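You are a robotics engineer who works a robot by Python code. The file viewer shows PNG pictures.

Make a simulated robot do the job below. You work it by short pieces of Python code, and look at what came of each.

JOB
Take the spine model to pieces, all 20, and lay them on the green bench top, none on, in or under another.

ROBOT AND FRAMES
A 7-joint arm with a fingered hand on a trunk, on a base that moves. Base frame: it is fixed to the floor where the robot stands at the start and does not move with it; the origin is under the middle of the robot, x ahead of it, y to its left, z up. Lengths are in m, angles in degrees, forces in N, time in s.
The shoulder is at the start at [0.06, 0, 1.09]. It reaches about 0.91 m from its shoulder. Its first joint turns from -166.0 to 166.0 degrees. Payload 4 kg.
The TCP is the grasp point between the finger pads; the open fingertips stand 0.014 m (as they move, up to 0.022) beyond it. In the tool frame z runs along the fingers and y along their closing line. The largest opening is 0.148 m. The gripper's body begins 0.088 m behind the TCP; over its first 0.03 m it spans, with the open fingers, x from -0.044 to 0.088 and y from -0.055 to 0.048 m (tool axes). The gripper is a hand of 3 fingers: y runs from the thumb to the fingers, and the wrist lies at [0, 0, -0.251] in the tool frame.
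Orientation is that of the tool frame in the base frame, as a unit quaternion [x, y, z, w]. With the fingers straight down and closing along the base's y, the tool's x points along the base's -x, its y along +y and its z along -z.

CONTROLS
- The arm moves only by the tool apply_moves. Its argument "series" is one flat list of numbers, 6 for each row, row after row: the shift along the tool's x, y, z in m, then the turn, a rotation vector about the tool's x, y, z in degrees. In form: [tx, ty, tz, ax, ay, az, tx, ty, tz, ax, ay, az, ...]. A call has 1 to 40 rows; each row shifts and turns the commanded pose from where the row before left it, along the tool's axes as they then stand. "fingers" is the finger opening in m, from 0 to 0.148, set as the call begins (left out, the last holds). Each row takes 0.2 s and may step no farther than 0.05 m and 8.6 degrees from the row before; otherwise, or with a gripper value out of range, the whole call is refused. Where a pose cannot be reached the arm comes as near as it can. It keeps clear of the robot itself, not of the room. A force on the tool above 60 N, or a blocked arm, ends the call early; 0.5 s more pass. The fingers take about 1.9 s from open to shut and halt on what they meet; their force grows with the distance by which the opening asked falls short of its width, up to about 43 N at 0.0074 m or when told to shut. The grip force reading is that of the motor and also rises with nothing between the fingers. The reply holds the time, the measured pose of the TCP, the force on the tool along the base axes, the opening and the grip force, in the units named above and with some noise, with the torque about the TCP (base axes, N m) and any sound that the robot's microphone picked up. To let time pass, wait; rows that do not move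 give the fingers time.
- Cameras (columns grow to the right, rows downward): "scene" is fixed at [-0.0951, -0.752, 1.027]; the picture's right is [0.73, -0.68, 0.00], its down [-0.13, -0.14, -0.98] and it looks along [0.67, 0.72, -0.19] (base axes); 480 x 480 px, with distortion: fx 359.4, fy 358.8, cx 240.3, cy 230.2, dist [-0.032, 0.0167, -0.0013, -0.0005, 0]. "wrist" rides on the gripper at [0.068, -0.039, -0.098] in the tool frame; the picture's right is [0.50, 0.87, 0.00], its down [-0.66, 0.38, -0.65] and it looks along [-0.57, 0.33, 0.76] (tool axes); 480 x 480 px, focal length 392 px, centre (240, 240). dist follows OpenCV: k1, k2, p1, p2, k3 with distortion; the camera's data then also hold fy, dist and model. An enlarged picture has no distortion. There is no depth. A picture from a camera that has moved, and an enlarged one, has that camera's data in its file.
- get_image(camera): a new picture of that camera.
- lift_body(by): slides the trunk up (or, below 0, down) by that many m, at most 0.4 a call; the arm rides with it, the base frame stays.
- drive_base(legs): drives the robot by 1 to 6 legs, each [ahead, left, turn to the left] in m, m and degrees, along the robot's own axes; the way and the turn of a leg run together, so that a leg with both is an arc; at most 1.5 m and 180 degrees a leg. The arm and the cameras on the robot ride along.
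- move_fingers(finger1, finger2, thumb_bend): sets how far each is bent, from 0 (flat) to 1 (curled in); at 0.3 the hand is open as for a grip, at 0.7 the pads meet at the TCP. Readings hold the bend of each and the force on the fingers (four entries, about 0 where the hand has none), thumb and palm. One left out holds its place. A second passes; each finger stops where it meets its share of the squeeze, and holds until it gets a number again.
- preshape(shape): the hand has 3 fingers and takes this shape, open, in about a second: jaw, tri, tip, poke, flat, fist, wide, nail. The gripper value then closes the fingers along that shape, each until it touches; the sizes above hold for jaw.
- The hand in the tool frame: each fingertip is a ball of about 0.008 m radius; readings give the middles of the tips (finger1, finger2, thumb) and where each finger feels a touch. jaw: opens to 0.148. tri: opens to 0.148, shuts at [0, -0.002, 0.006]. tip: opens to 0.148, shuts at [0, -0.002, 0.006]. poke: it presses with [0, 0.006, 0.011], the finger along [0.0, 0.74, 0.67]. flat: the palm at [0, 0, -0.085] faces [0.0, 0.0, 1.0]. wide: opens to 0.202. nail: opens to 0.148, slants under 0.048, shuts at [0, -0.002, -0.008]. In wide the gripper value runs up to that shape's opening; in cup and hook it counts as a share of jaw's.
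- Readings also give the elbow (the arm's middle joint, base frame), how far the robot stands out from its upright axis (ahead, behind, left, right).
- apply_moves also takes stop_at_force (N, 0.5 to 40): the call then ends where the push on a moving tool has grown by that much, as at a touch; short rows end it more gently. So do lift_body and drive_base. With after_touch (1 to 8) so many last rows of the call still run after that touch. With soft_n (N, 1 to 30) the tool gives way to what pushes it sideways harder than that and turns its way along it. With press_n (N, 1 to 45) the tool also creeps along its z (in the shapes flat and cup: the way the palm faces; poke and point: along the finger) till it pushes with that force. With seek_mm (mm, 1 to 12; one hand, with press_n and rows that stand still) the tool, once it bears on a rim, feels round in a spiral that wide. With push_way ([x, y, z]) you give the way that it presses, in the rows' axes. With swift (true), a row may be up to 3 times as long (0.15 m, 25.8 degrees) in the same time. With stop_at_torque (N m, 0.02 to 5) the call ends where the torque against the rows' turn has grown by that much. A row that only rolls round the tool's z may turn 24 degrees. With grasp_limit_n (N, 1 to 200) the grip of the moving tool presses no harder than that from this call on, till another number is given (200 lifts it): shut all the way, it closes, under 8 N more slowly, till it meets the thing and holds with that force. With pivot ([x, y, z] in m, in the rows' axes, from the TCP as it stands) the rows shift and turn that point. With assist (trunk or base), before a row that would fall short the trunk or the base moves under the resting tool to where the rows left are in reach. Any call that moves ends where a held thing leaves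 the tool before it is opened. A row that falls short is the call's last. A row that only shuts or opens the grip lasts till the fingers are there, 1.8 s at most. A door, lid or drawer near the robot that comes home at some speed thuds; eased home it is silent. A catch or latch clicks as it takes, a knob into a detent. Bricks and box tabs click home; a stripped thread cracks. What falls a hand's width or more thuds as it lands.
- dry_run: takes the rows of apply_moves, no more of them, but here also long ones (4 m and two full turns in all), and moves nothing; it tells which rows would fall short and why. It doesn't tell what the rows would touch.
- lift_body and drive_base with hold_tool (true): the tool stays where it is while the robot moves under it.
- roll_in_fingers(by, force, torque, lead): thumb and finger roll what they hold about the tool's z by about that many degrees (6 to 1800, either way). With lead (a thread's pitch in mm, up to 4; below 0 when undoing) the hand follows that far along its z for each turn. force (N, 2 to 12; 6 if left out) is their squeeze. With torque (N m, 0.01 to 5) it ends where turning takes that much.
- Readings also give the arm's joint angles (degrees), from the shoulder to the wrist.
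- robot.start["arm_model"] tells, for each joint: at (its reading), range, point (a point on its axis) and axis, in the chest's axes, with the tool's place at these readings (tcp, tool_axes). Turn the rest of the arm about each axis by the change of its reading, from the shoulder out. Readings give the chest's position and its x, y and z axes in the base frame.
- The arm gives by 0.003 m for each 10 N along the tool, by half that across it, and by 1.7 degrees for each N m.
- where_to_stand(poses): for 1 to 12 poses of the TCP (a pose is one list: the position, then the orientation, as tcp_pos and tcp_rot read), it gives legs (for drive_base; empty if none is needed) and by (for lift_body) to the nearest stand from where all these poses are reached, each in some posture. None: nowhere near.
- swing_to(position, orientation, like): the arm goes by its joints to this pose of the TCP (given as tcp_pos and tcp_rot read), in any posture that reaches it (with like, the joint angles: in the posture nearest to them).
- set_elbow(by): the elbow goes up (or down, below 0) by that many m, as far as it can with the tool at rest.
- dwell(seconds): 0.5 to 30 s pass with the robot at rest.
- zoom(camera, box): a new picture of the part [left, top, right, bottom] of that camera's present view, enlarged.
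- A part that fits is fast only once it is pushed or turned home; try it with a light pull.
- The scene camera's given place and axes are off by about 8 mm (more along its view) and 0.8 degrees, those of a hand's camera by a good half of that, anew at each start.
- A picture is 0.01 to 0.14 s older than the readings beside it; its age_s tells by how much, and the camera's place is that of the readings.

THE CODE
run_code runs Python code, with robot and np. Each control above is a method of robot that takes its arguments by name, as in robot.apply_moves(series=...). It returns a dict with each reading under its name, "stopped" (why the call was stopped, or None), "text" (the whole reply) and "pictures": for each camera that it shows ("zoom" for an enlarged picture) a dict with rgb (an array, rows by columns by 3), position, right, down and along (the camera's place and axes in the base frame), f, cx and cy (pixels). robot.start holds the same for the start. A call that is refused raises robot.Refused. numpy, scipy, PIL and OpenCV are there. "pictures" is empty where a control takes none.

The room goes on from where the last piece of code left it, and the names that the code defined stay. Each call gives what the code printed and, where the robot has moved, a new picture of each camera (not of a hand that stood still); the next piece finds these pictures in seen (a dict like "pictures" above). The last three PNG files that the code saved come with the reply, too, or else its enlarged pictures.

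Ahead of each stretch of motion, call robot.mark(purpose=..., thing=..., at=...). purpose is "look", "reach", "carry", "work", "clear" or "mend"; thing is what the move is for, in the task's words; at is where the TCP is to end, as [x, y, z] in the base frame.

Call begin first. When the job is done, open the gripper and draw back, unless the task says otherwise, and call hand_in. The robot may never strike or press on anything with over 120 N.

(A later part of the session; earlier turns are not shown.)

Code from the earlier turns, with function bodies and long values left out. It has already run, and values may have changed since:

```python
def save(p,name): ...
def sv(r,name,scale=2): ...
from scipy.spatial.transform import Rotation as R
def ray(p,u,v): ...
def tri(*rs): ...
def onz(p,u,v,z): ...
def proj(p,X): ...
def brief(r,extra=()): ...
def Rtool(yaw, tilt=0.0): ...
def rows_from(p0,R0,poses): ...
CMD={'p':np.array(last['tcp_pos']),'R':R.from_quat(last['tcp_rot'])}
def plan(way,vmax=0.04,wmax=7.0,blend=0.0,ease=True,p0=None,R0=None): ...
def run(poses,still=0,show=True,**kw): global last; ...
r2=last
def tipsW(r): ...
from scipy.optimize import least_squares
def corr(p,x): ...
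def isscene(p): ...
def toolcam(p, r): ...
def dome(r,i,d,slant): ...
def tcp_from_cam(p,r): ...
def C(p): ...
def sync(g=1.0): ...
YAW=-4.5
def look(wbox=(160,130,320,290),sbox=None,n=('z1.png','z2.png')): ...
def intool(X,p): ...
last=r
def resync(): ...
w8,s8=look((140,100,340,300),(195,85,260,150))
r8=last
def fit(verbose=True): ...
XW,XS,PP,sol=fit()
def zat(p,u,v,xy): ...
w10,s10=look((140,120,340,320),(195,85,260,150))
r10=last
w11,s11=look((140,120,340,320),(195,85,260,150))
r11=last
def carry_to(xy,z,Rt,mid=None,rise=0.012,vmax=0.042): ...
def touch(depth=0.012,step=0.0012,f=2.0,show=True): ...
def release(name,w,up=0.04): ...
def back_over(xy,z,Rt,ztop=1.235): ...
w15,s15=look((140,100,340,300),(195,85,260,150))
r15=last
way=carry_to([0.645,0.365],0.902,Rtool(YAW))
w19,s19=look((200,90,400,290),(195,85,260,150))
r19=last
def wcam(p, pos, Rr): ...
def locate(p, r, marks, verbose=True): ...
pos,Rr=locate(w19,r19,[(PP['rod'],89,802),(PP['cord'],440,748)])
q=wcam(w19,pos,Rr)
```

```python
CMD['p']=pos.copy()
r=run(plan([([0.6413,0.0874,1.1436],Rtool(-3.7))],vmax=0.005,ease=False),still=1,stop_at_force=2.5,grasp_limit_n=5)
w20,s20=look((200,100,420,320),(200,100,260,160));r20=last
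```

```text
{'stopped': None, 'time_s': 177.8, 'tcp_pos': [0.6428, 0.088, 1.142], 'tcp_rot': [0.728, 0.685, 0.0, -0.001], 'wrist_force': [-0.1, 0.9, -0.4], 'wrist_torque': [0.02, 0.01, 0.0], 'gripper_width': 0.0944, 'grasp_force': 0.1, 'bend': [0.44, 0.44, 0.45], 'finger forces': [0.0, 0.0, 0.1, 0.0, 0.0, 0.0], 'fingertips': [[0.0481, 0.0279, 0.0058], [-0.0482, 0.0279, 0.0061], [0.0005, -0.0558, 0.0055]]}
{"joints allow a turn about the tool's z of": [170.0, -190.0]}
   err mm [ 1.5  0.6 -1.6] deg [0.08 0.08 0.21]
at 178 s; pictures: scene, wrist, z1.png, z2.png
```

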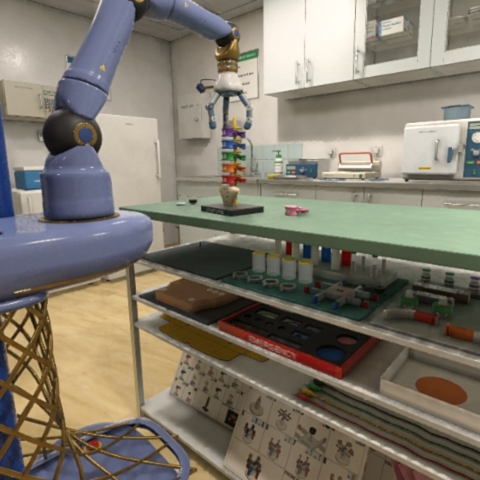

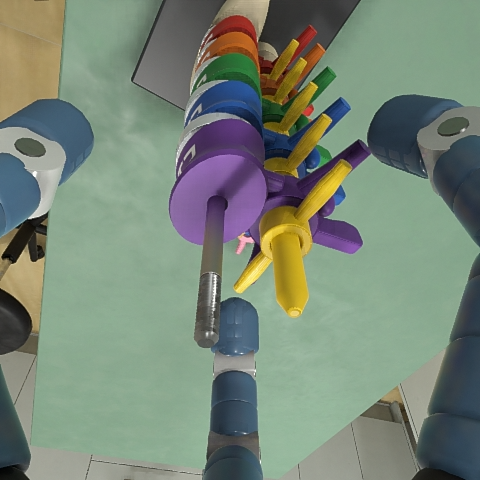

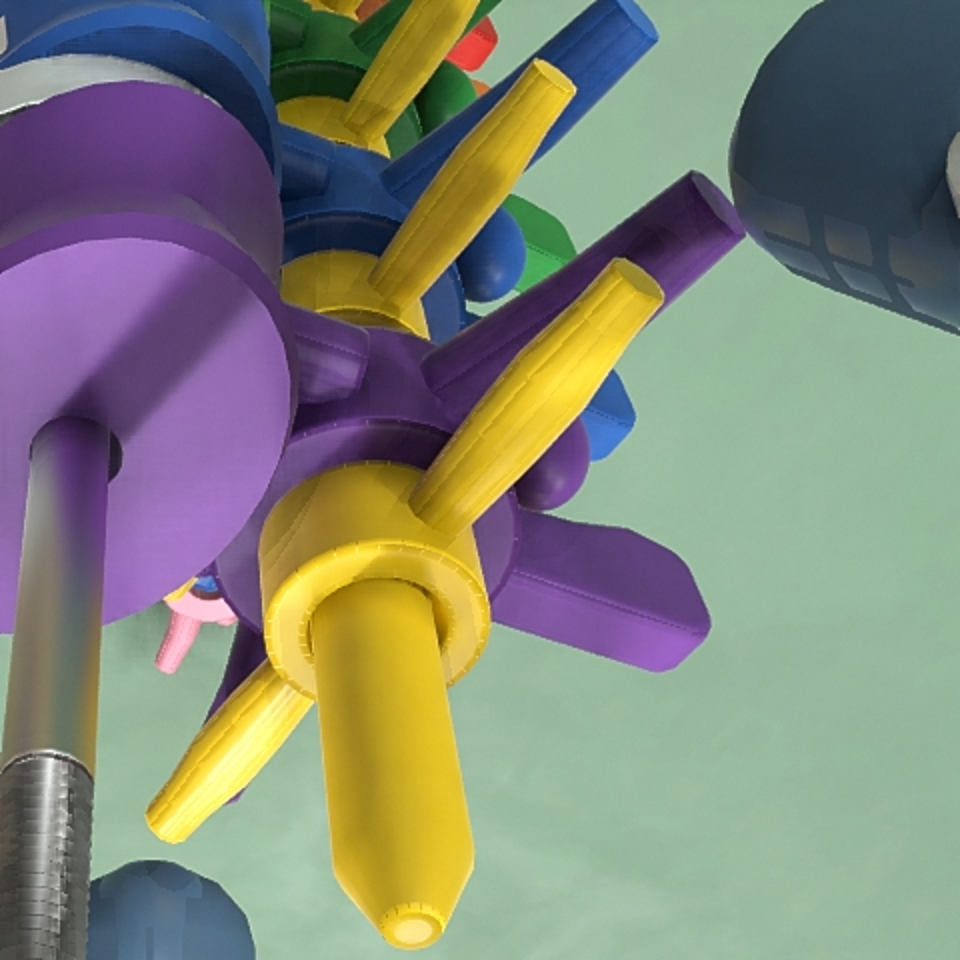

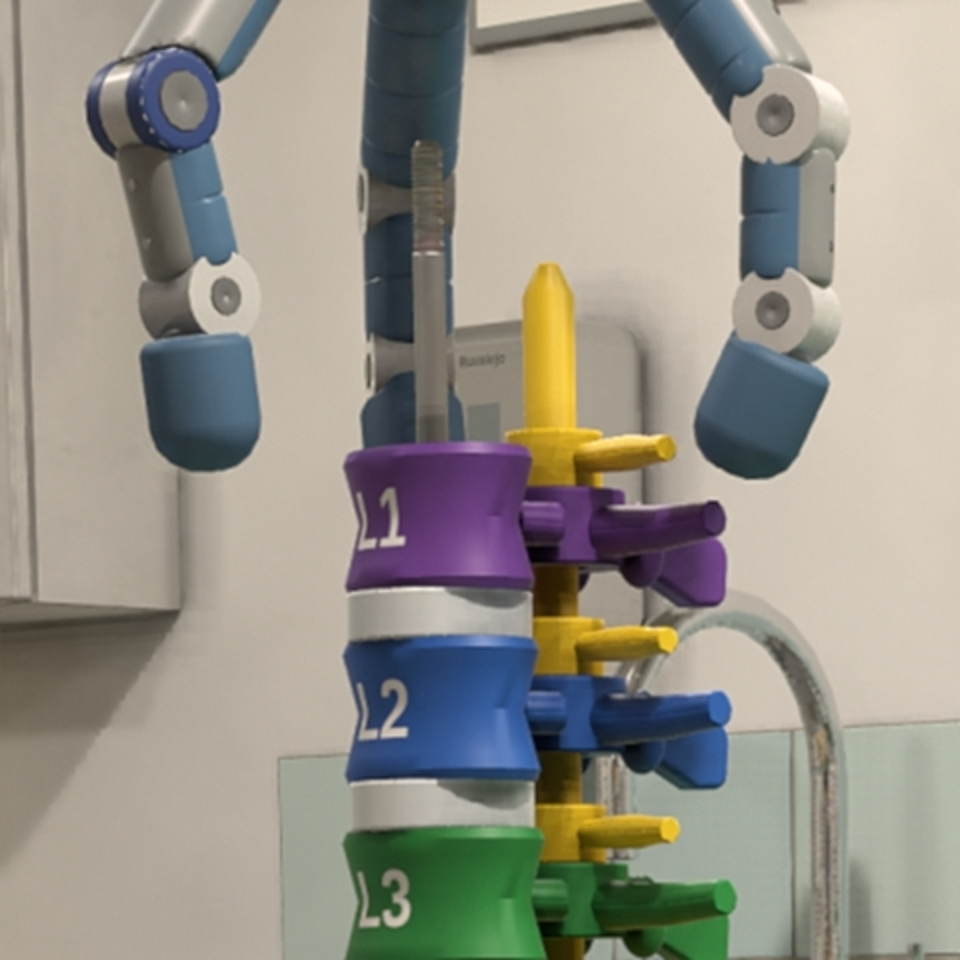

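```python
Ln=np.array([0.6672,0.1199,1.138]);Rn_=np.array([0.6626,0.0517,1.138])
pos,Rr=locate(w20,r20,[(PP['cord'],414,929),(Ln,638,281),(Rn_,164,830)])
print(Rr.inv().apply(Ln-pos),Rr.inv().apply(Rn_-pos))
ok=abs(Rr.inv().apply((Ln+Rn_)/2-pos)-[0,0.0237,0.006]).max()<0.0018
print(ok)
if ok:
    r=robot.move_fingers(finger1=0.51,finger2=0.51);last=r;brief(r)
    w21,s21=look((200,100,420,320),(200,100,260,160));r21=last
```

```text
tcp [0.6427 0.0877 1.1418] shift [-0.3553  0.0213 -0.2003] res [-0.6 -0.4  0.2 -0.2  0.3  0.5]
[0.0336 0.0225 0.0038] [-0.0348  0.0221  0.0038]
False
at 178 s; pictures: none, as the robot has not moved
```

```python
CMD['p']=CMD['p']+np.array([0.0012,0.0003,-0.0016])
r=run([(np.array([0.6413,0.0871,1.1435]),CMD['R'])])
r=robot.move_fingers(finger1=0.51,finger2=0.51);last=r;brief(r)
w21,s21=look((200,100,420,320),(200,100,260,160));r21=last
```

```text
{'stopped': None, 'time_s': 178.3, 'tcp_pos': [0.6424, 0.0881, 1.1447], 'tcp_rot': [0.728, 0.685, 0.001, 0.0], 'wrist_force': [0.1, 0.3, 0.2], 'wrist_torque': [0.01, -0.01, 0.0], 'gripper_width': 0.0944, 'grasp_force': 0.1, 'bend': [0.44, 0.44, 0.45], 'finger forces': [0.0, 0.0, 0.0, 0.1, 0.1, 0.0], 'fingertips': [[0.0481, 0.0279, 0.0058], [-0.0482, 0.0279, 0.0061], [0.0005, -0.0558, 0.0055]]}
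{"joints allow a turn about the tool's z of": [170.0, -190.0]}
   err mm [1.1 1.  1.2] deg [ 0.08 -0.08  0.21]
{'stopped': None, 'time_s': 179.6, 'tcp_pos': [0.6426, 0.0882, 1.1447], 'tcp_rot': [0.728, 0.685, 0.001, 0.0], 'wrist_force': [0.6, -0.8, 0.1], 'wrist_torque': [0.01, 0.0, 0.0], 'gripper_width': 0.073, 'grasp_force': 1.2, 'bend': [0.5, 0.5, 0.45], 'finger forces': [1.0, 1.2, 0.0, 0.0, 0.0, 0.0], 'fingertips': [[0.0404, 0.022, 0.007], [-0.0386, 0.0227, 0.0055], [0.0005, -0.0558, 0.0055]]}
{'mean force': [0.11, -0.15, 0.0], 'touch': [[0.0347, 0.0221, 0.009], [-0.0334, 0.0211, 0.0093], None]}
at 180 s; pictures: scene, wrist, z1.png, z2.png
```

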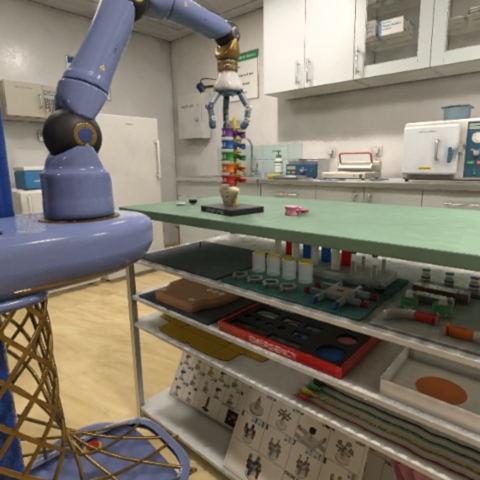

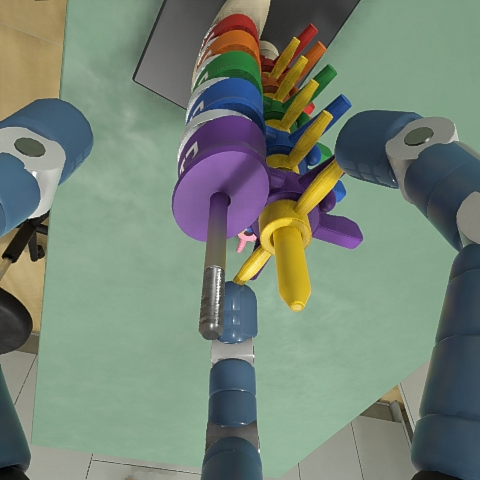

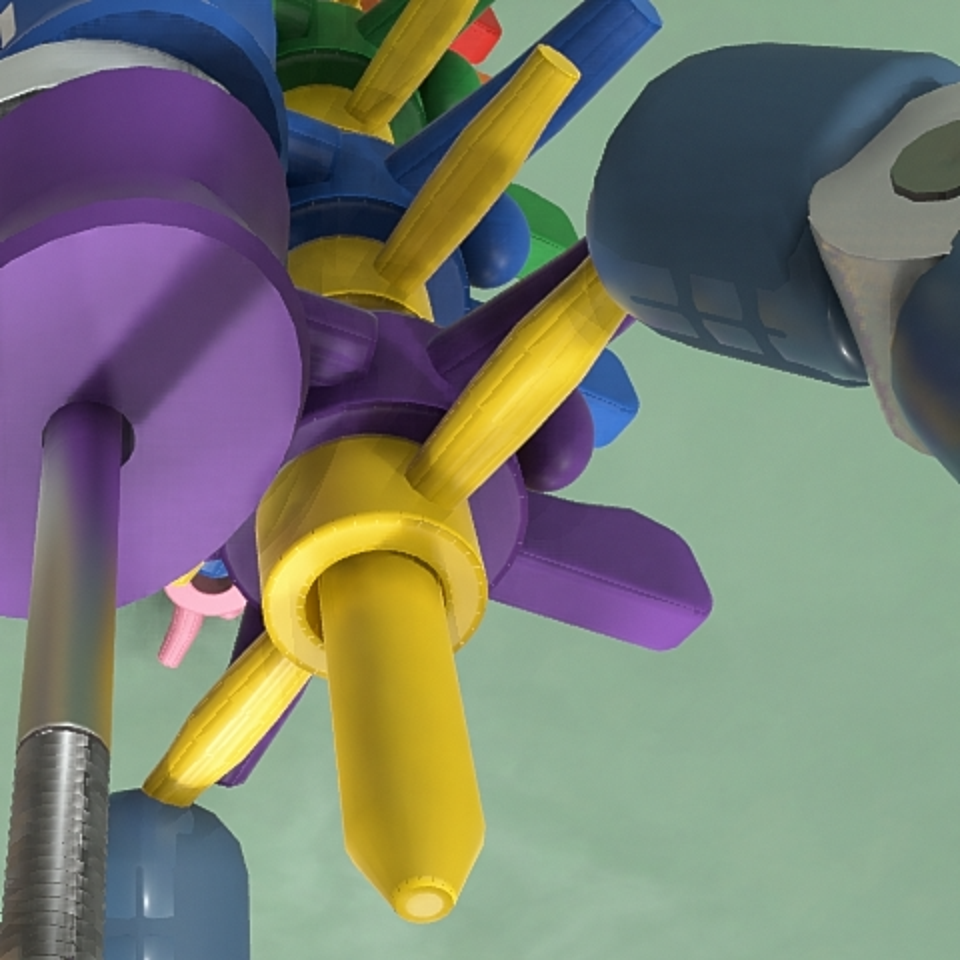

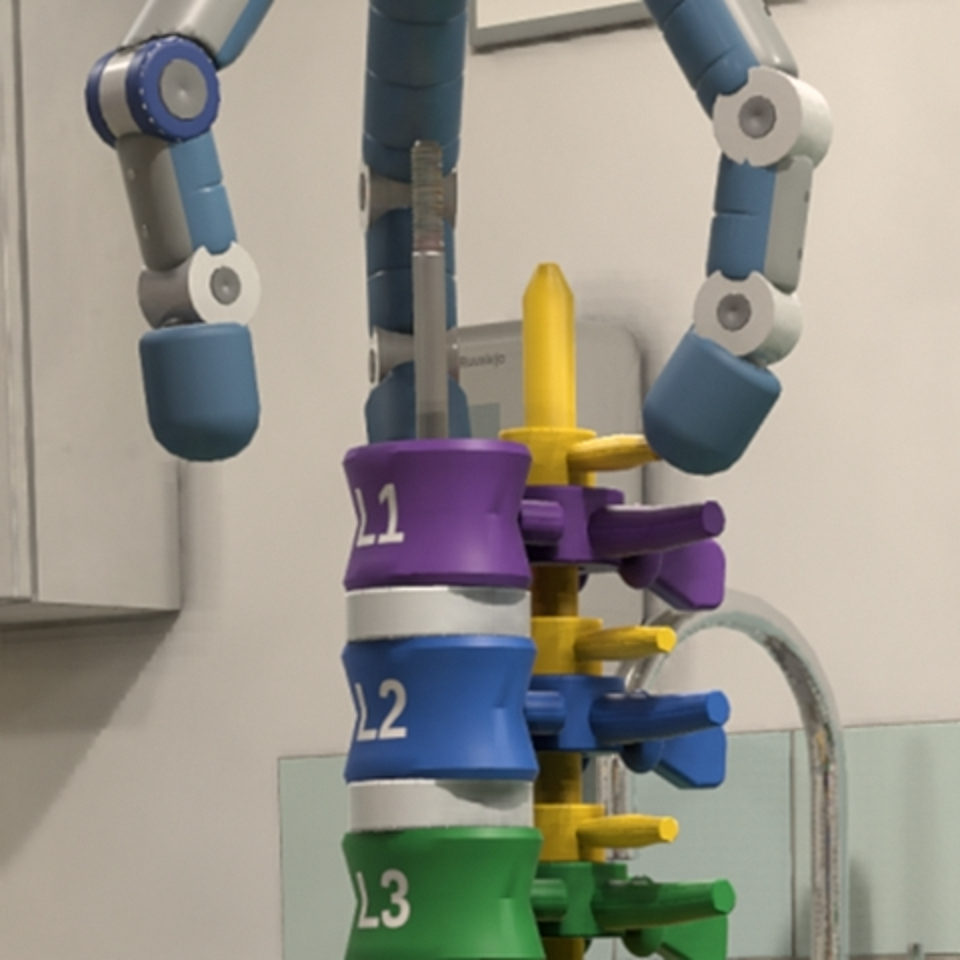

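```python
r=run([(CMD['p']+[-0.0005,0,-0.0013],CMD['R']),(CMD['p']+[-0.0008,0,-0.0026],CMD['R'])])
r=robot.move_fingers(finger1=0.53,finger2=0.53);last=r;brief(r)
w22,s22=look((200,100,420,320),(200,100,260,160));r22=last
```

```text
{'stopped': None, 'time_s': 180.4, 'tcp_pos': [0.6404, 0.0871, 1.1433], 'tcp_rot': [0.727, 0.686, 0.002, 0.001], 'wrist_force': [1.0, -1.0, 4.4], 'wrist_torque': [-0.01, -0.08, 0.01], 'gripper_width': 0.0738, 'grasp_force': 4.2, 'bend': [0.5, 0.5, 0.45], 'finger forces': [4.0, 4.2, 0.0, 0.1, 0.0, 0.1], 'fingertips': [[0.0394, 0.0242, 0.0062], [-0.0395, 0.0224, 0.0058], [0.0005, -0.0558, 0.0055]]}
{'touch': [[0.0341, 0.0246, 0.0081], [-0.0334, 0.0221, 0.0093], None], "joints allow a turn about the tool's z of": [170.0, -190.0]}
   err mm [-0.1  0.   2.4] deg [ 0.07 -0.25  0.38]
{'stopped': None, 'time_s': 181.2, 'tcp_pos': [0.6404, 0.0874, 1.1419], 'tcp_rot': [0.727, 0.686, 0.002, 0.001], 'wrist_force': [0.7, 0.4, 1.5], 'wrist_torque': [0.0, -0.04, -0.01], 'gripper_width': 0.0738, 'grasp_force': 1.2, 'bend': [0.49, 0.5, 0.45], 'finger forces': [1.2, 1.5, 0.1, 0.1, 0.1, 0.0], 'fingertips': [[0.0407, 0.0223, 0.0052], [-0.0403, 0.0226, 0.0061], [0.0005, -0.0558, 0.0055]]}
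{'mean force': [0.66, -0.37, 2.74], 'touch': [[0.0349, 0.0233, 0.0086], [-0.0328, 0.0214, 0.0079], None]}
at 181 s; pictures: scene, wrist, z1.png, z2.png
```

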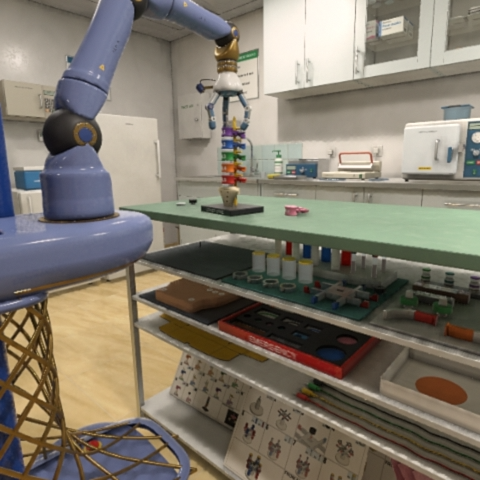

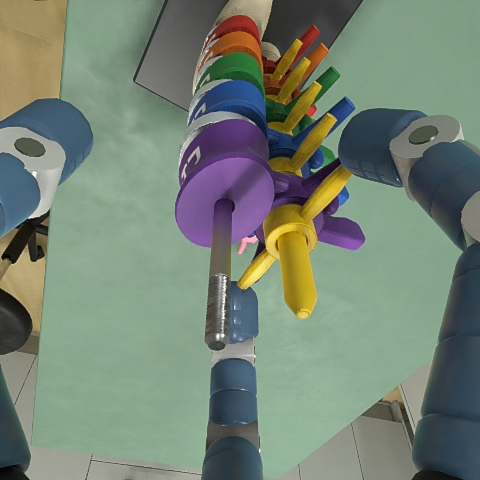

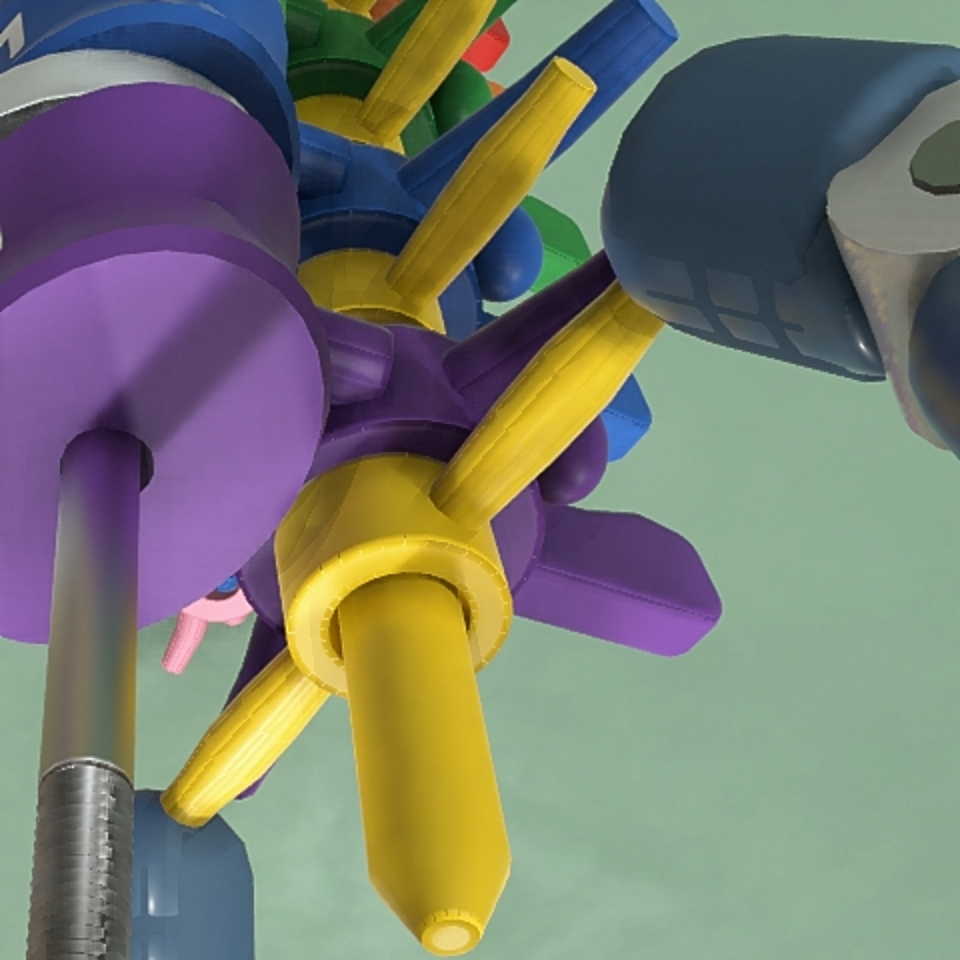

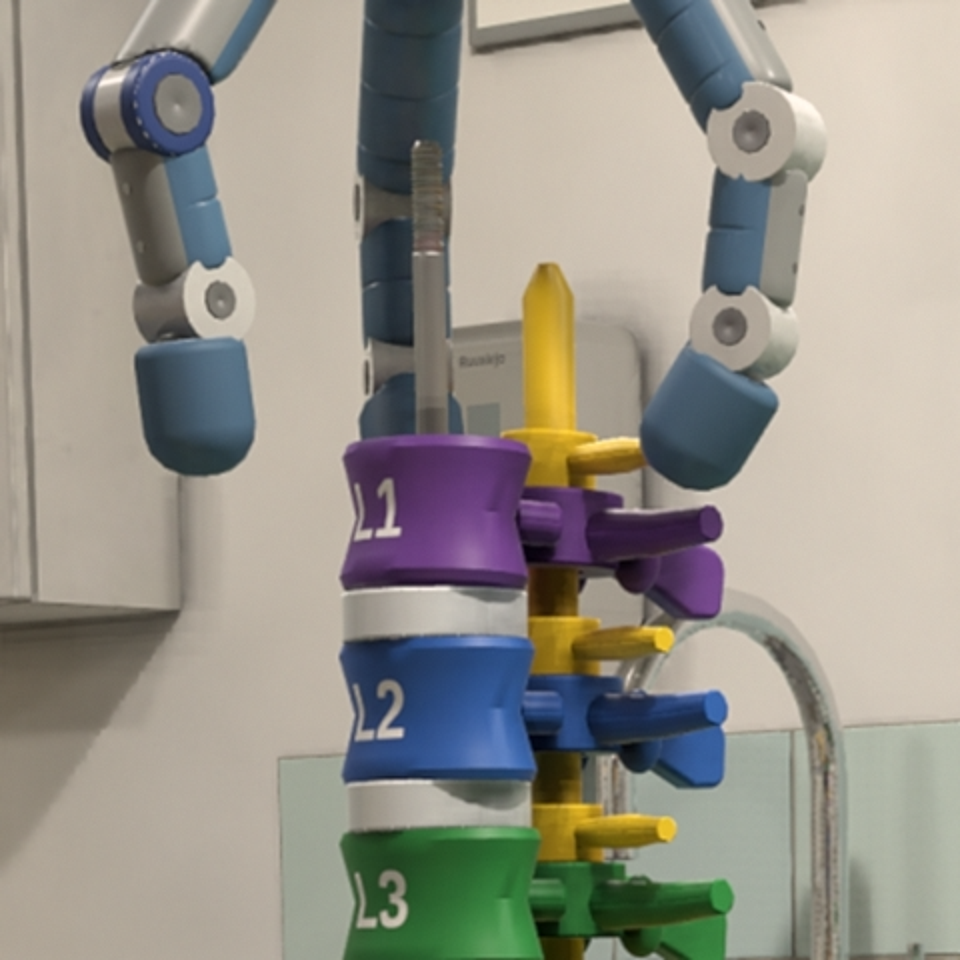

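```python
robot.mark(purpose='carry',thing='top nerve',at=[0.705,0.27,0.896])
p=CMD['p'].copy();Rn=CMD['R']
r=run(plan([(p+[0,0,0.012],Rn)],vmax=0.003,ease=False),stop_at_force=6,grasp_limit_n=14)
w23,s23=look((200,100,420,320),(200,100,260,160));r23=last
```

```text
{'stopped': 'stopped in row 4: the held thing left the tool; the commanded pose is now the measured one', 'time_s': 182.4, 'tcp_pos': [0.6414, 0.0878, 1.1457], 'tcp_rot': [0.728, 0.685, 0.001, 0.0], 'wrist_force': [0.0, -0.2, -0.7], 'wrist_torque': [0.0, -0.02, 0.01], 'gripper_width': 0.0728, 'grasp_force': 0.1, 'bend': [0.5, 0.5, 0.45], 'finger forces': [0.1, 0.0, 0.1, 0.1, 0.1, 0.0], 'fingertips': [[0.0401, 0.0223, 0.0062], [-0.0394, 0.0219, 0.0061], [0.0005, -0.0558, 0.0055]]}
{"joints allow a turn about the tool's z of": [170.0, -190.0], 'stopped in row 4': 'the held thing left the tool; the commanded pose is now the measured one'}
   err mm [ 0.9  0.7 -7.2] deg [ 0.08 -0.08  0.21]
at 182 s; pictures: scene, wrist, z1.png, z2.png
```

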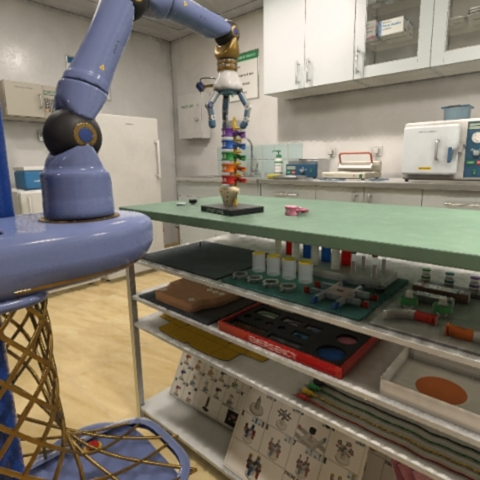

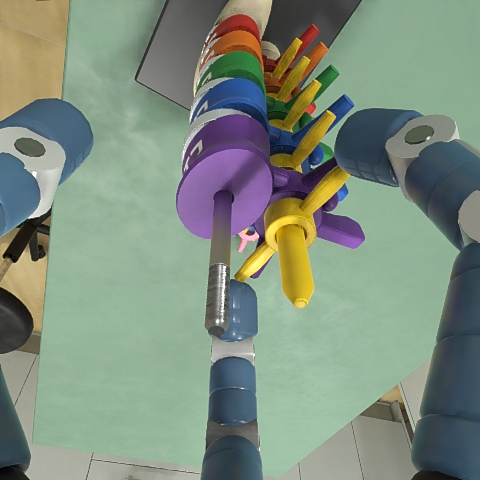

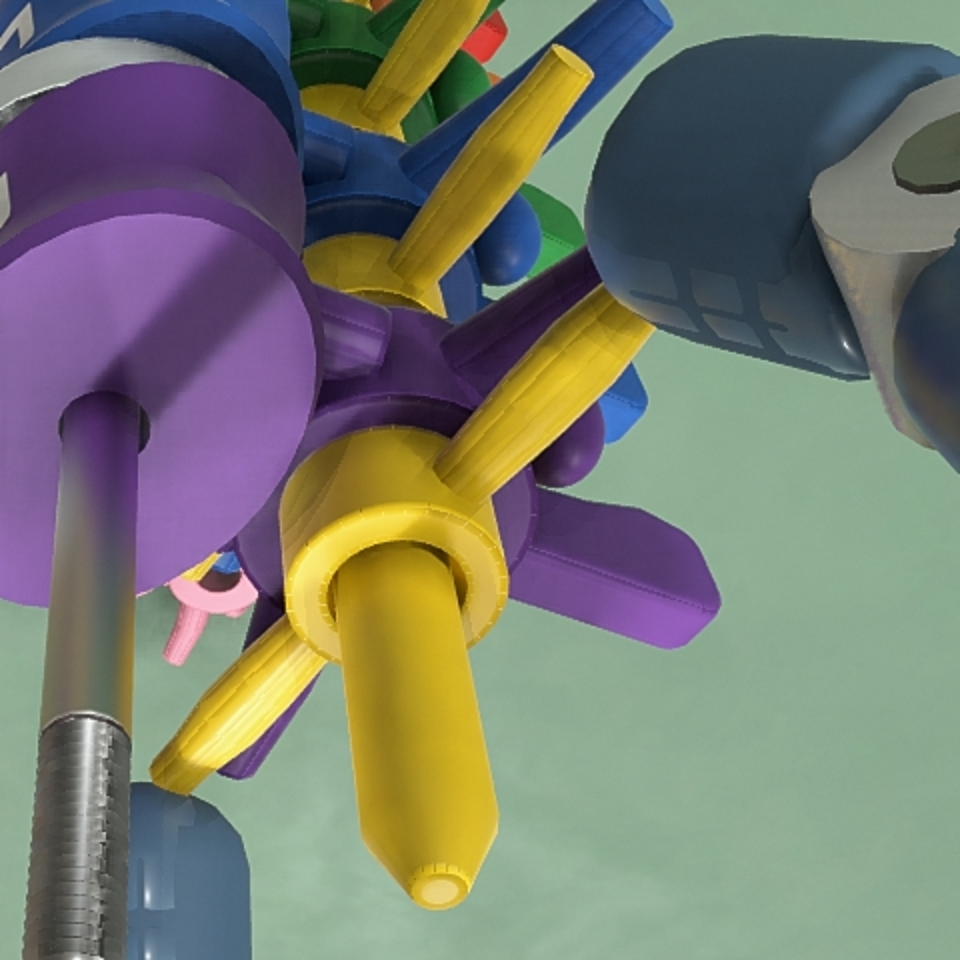

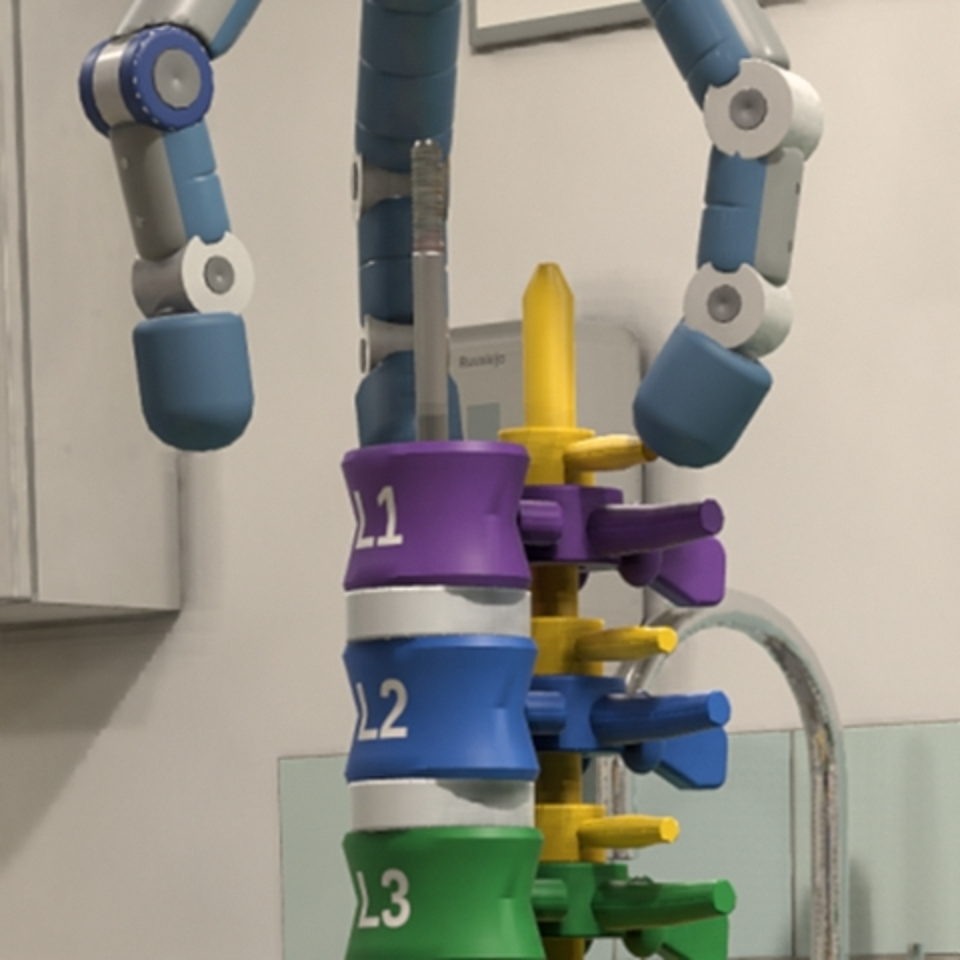

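```python
robot.mark(purpose='mend',thing='top nerve',at=[0.642,0.0875,1.1385])
r=robot.move_fingers(finger1=0.465,finger2=0.465);last=r
p=CMD['p'].copy();Rn=CMD['R']
r=run(plan([(p+[0.0005,-0.0003,-0.0072],Rn)],vmax=0.003,ease=False),still=1,stop_at_force=2.5,grasp_limit_n=16)
r=robot.move_fingers(finger1=0.52,finger2=0.52);last=r;brief(r)
w24,s24=look((200,100,420,320),(200,100,260,160));r24=last
```

```text
{'stopped': None, 'time_s': 184.3, 'tcp_pos': [0.641, 0.088, 1.139], 'tcp_rot': [0.728, 0.685, 0.001, 0.0], 'wrist_force': [-0.2, -0.7, 0.8], 'wrist_torque': [0.0, 0.01, -0.02], 'gripper_width': 0.0782, 'grasp_force': 0.2, 'bend': [0.46, 0.46, 0.45], 'finger forces': [0.0, 0.0, 0.0, 0.0, 0.1, 0.0], 'fingertips': [[0.0451, 0.0258, 0.0058], [-0.0453, 0.0261, 0.0055], [0.0005, -0.0558, 0.0055]]}
{"joints allow a turn about the tool's z of": [170.0, -190.0]}
   err mm [-0.9  0.5  0.5] deg [0. 0. 0.]
{'stopped': None, 'time_s': 185.2, 'tcp_pos': [0.641, 0.088, 1.1393], 'tcp_rot': [0.728, 0.685, 0.001, 0.0], 'wrist_force': [0.2, 0.0, -0.3], 'wrist_torque': [0.02, 0.04, 0.0], 'gripper_width': 0.0695, 'grasp_force': 0.0, 'bend': [0.52, 0.52, 0.45], 'finger forces': [0.0, 0.0, 0.0, 0.0, 0.1, 0.1], 'fingertips': [[0.0355, 0.0215, 0.0056], [-0.0357, 0.0207, 0.0061], [0.0005, -0.0558, 0.0055]]}
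{'mean force': [0.02, -0.11, -0.04]}
at 185 s; pictures: scene, wrist, z1.png, z2.png
```

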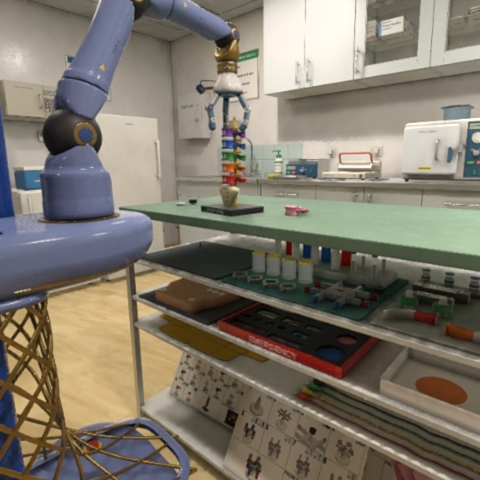

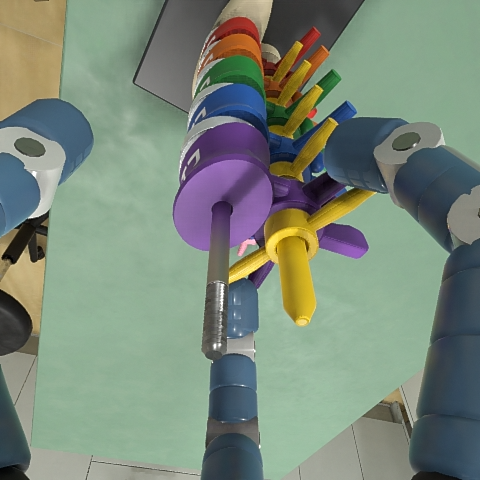

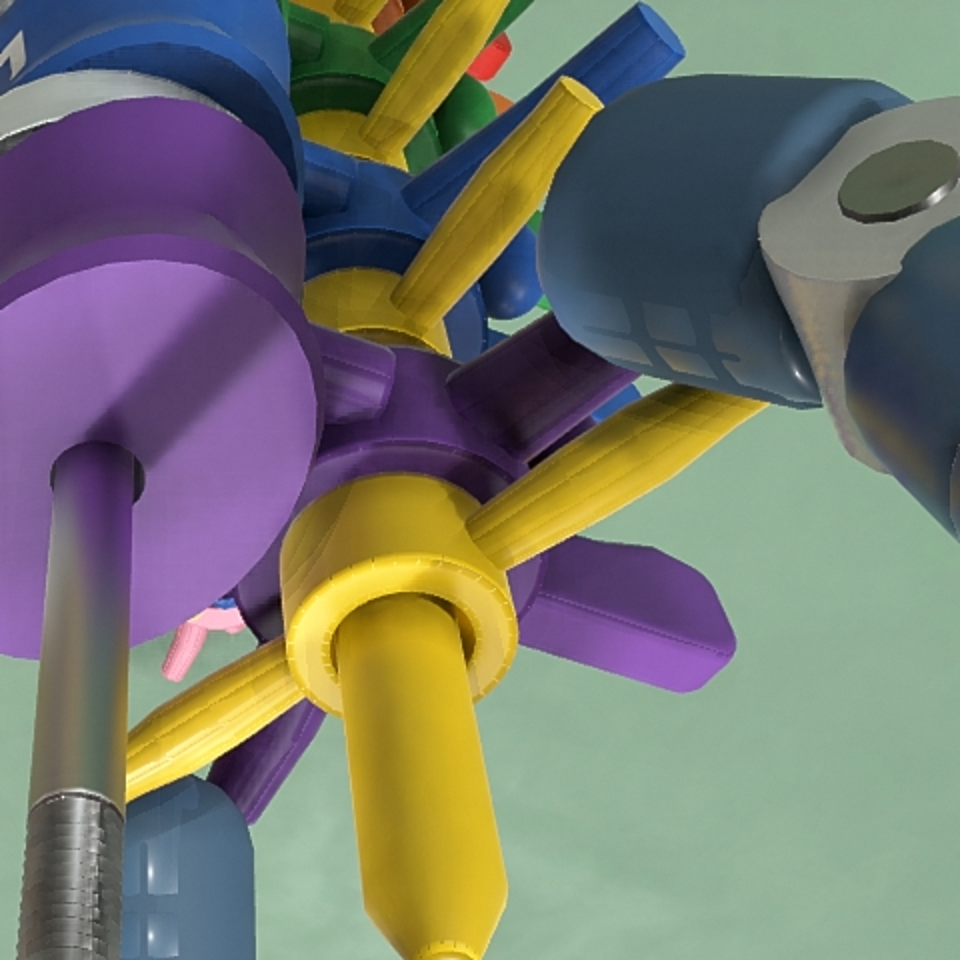

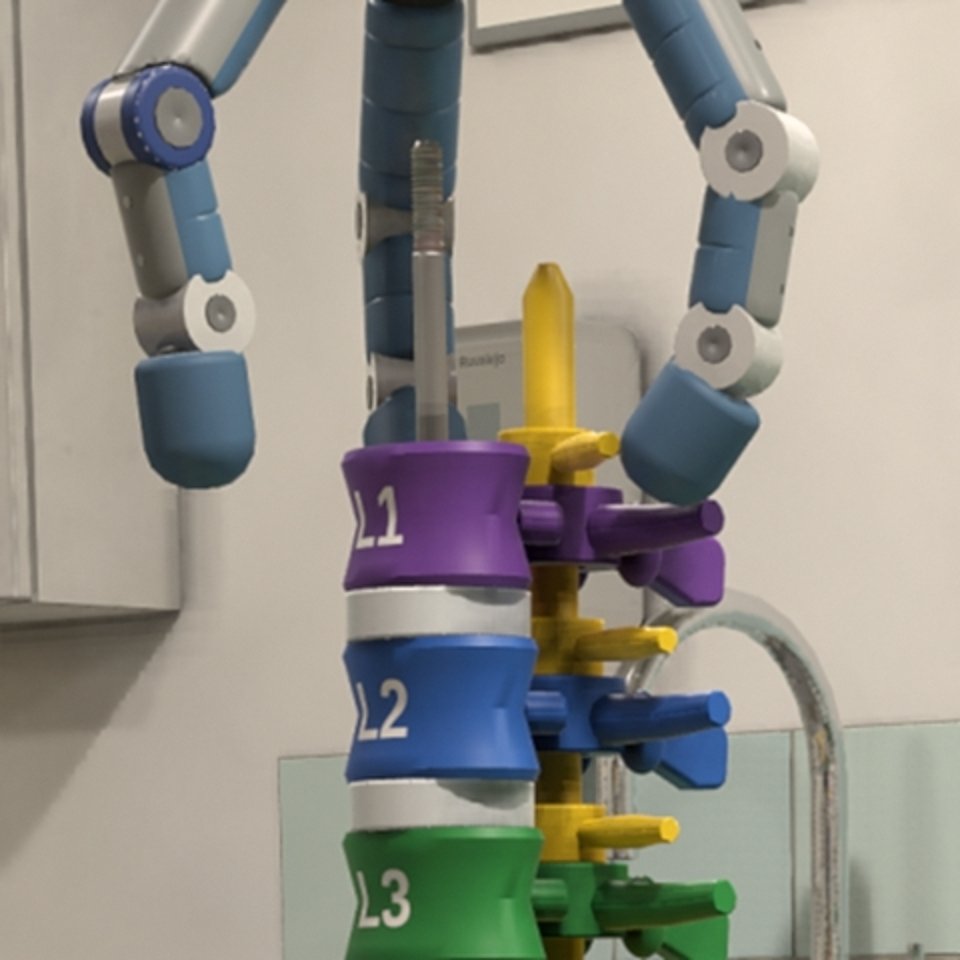

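```python
CORD=np.array([0.6650,0.0865])
def pinch_tcp(center,Rt,half):
    # TCP that puts the finger1-finger2 pinch line through center; half = distance of each tip middle from it
    return np.array(center)-Rt.apply([0,half*np.tan(np.radians(30)),0.0058])
def bend_for(half): return 0.7-5.405*(half/np.cos(np.radians(30))-0.008)
CMD['p']=np.array([0.641,0.088,1.139])
Rt=Rtool(9);tgt=pinch_tcp([*CORD,1.1362],Rt,0.015);print(tgt,bend_for(0.015))
robot.mark(purpose='reach',thing='top nerve',at=[float(v) for v in tgt])
r=run(plan([(tgt,Rt)],vmax=0.004,wmax=3,ease=False),still=1,stop_at_force=2.5)
w25,s25=look((160,120,380,340),(200,100,260,160));r25=last
```

```text
[0.6564 0.0851 1.142 ] 0.6496226538509021
{'stopped': None, 'time_s': 186.8, 'tcp_pos': [0.6558, 0.0847, 1.1424], 'tcp_rot': [0.648, 0.761, 0.0, -0.001], 'wrist_force': [0.5, 0.4, -0.5], 'wrist_torque': [0.02, 0.03, 0.0], 'gripper_width': 0.0695, 'grasp_force': 0.0, 'bend': [0.52, 0.52, 0.45], 'finger forces': [0.0, 0.0, 0.0, 0.0, 0.0, 0.0], 'fingertips': [[0.0355, 0.0215, 0.0056], [-0.0357, 0.0207, 0.0061], [0.0005, -0.0558, 0.0055]]}
{"joints allow a turn about the tool's z of": [190.0, -180.0]}
   err mm [-0.6 -0.4  0.4] deg [0.07 0.09 0.17]
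at 187 s; pictures: scene, wrist, z1.png, z2.png
```

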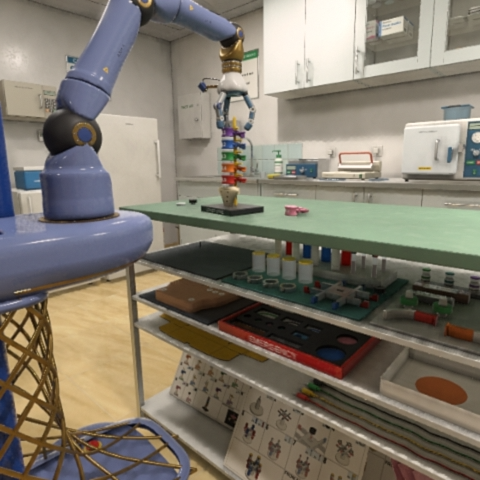

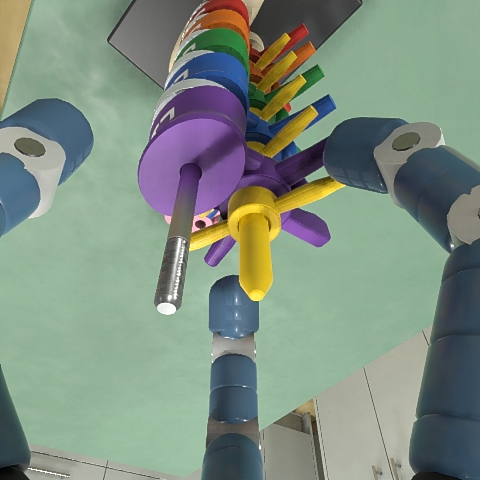

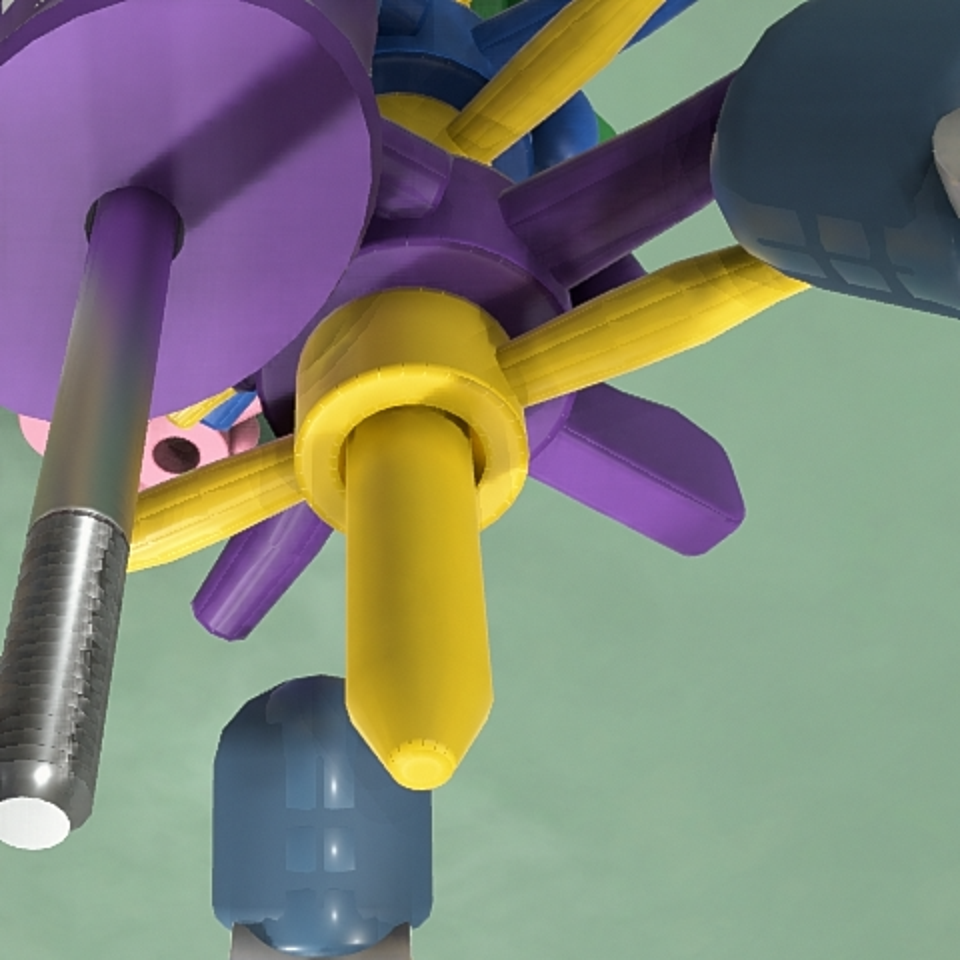

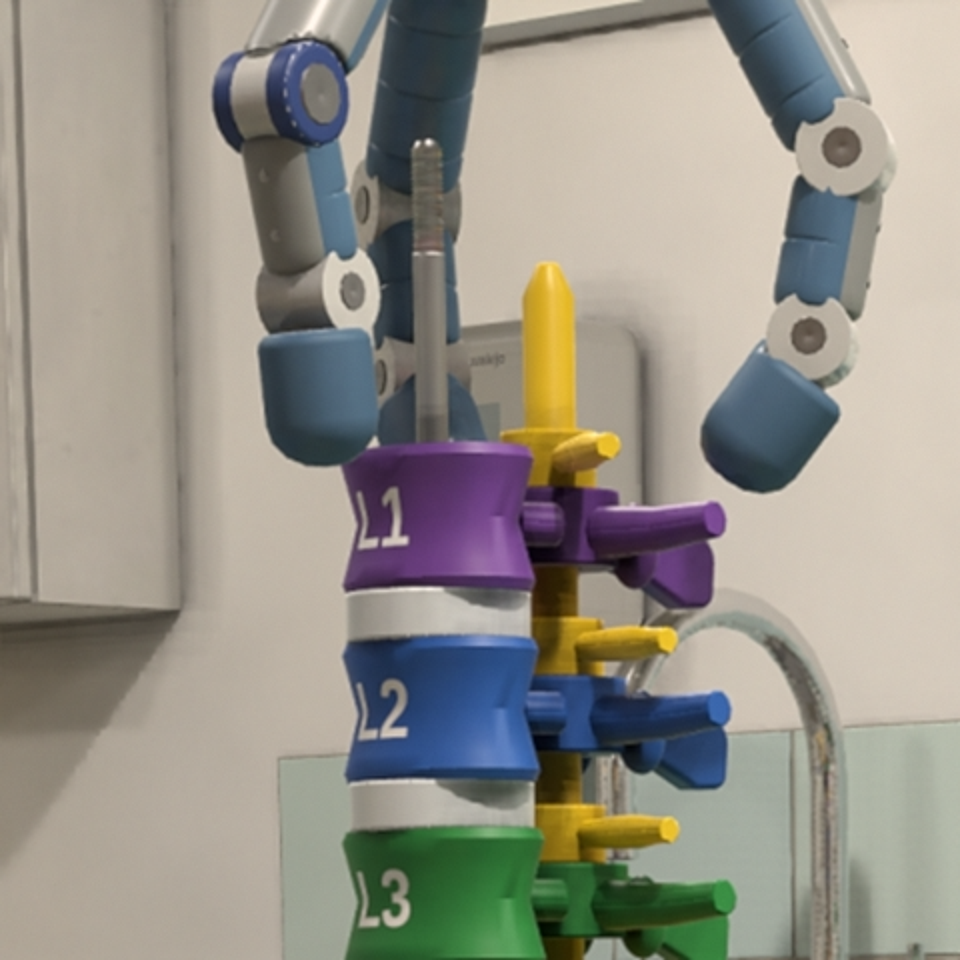

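```python
r=robot.move_fingers(finger1=0.67,finger2=0.67);last=r;brief(r)
w26,s26=look((160,120,380,340),(200,100,260,160));r26=last
```

```text
{'stopped': None, 'time_s': 188.0, 'tcp_pos': [0.6558, 0.0848, 1.1423], 'tcp_rot': [0.649, 0.761, 0.0, -0.001], 'wrist_force': [0.0, 0.1, 0.3], 'wrist_torque': [-0.03, -0.02, 0.03], 'gripper_width': 0.0541, 'grasp_force': 0.1, 'bend': [0.62, 0.63, 0.45], 'finger forces': [0.1, 0.1, 0.0, 0.1, 0.0, 0.0], 'fingertips': [[0.0181, 0.0113, 0.0082], [-0.0156, 0.0101, 0.0073], [0.0005, -0.0558, 0.0055]]}
{'mean force': [0.01, -0.3, 0.02]}
at 188 s; pictures: scene, wrist, z1.png, z2.png
```

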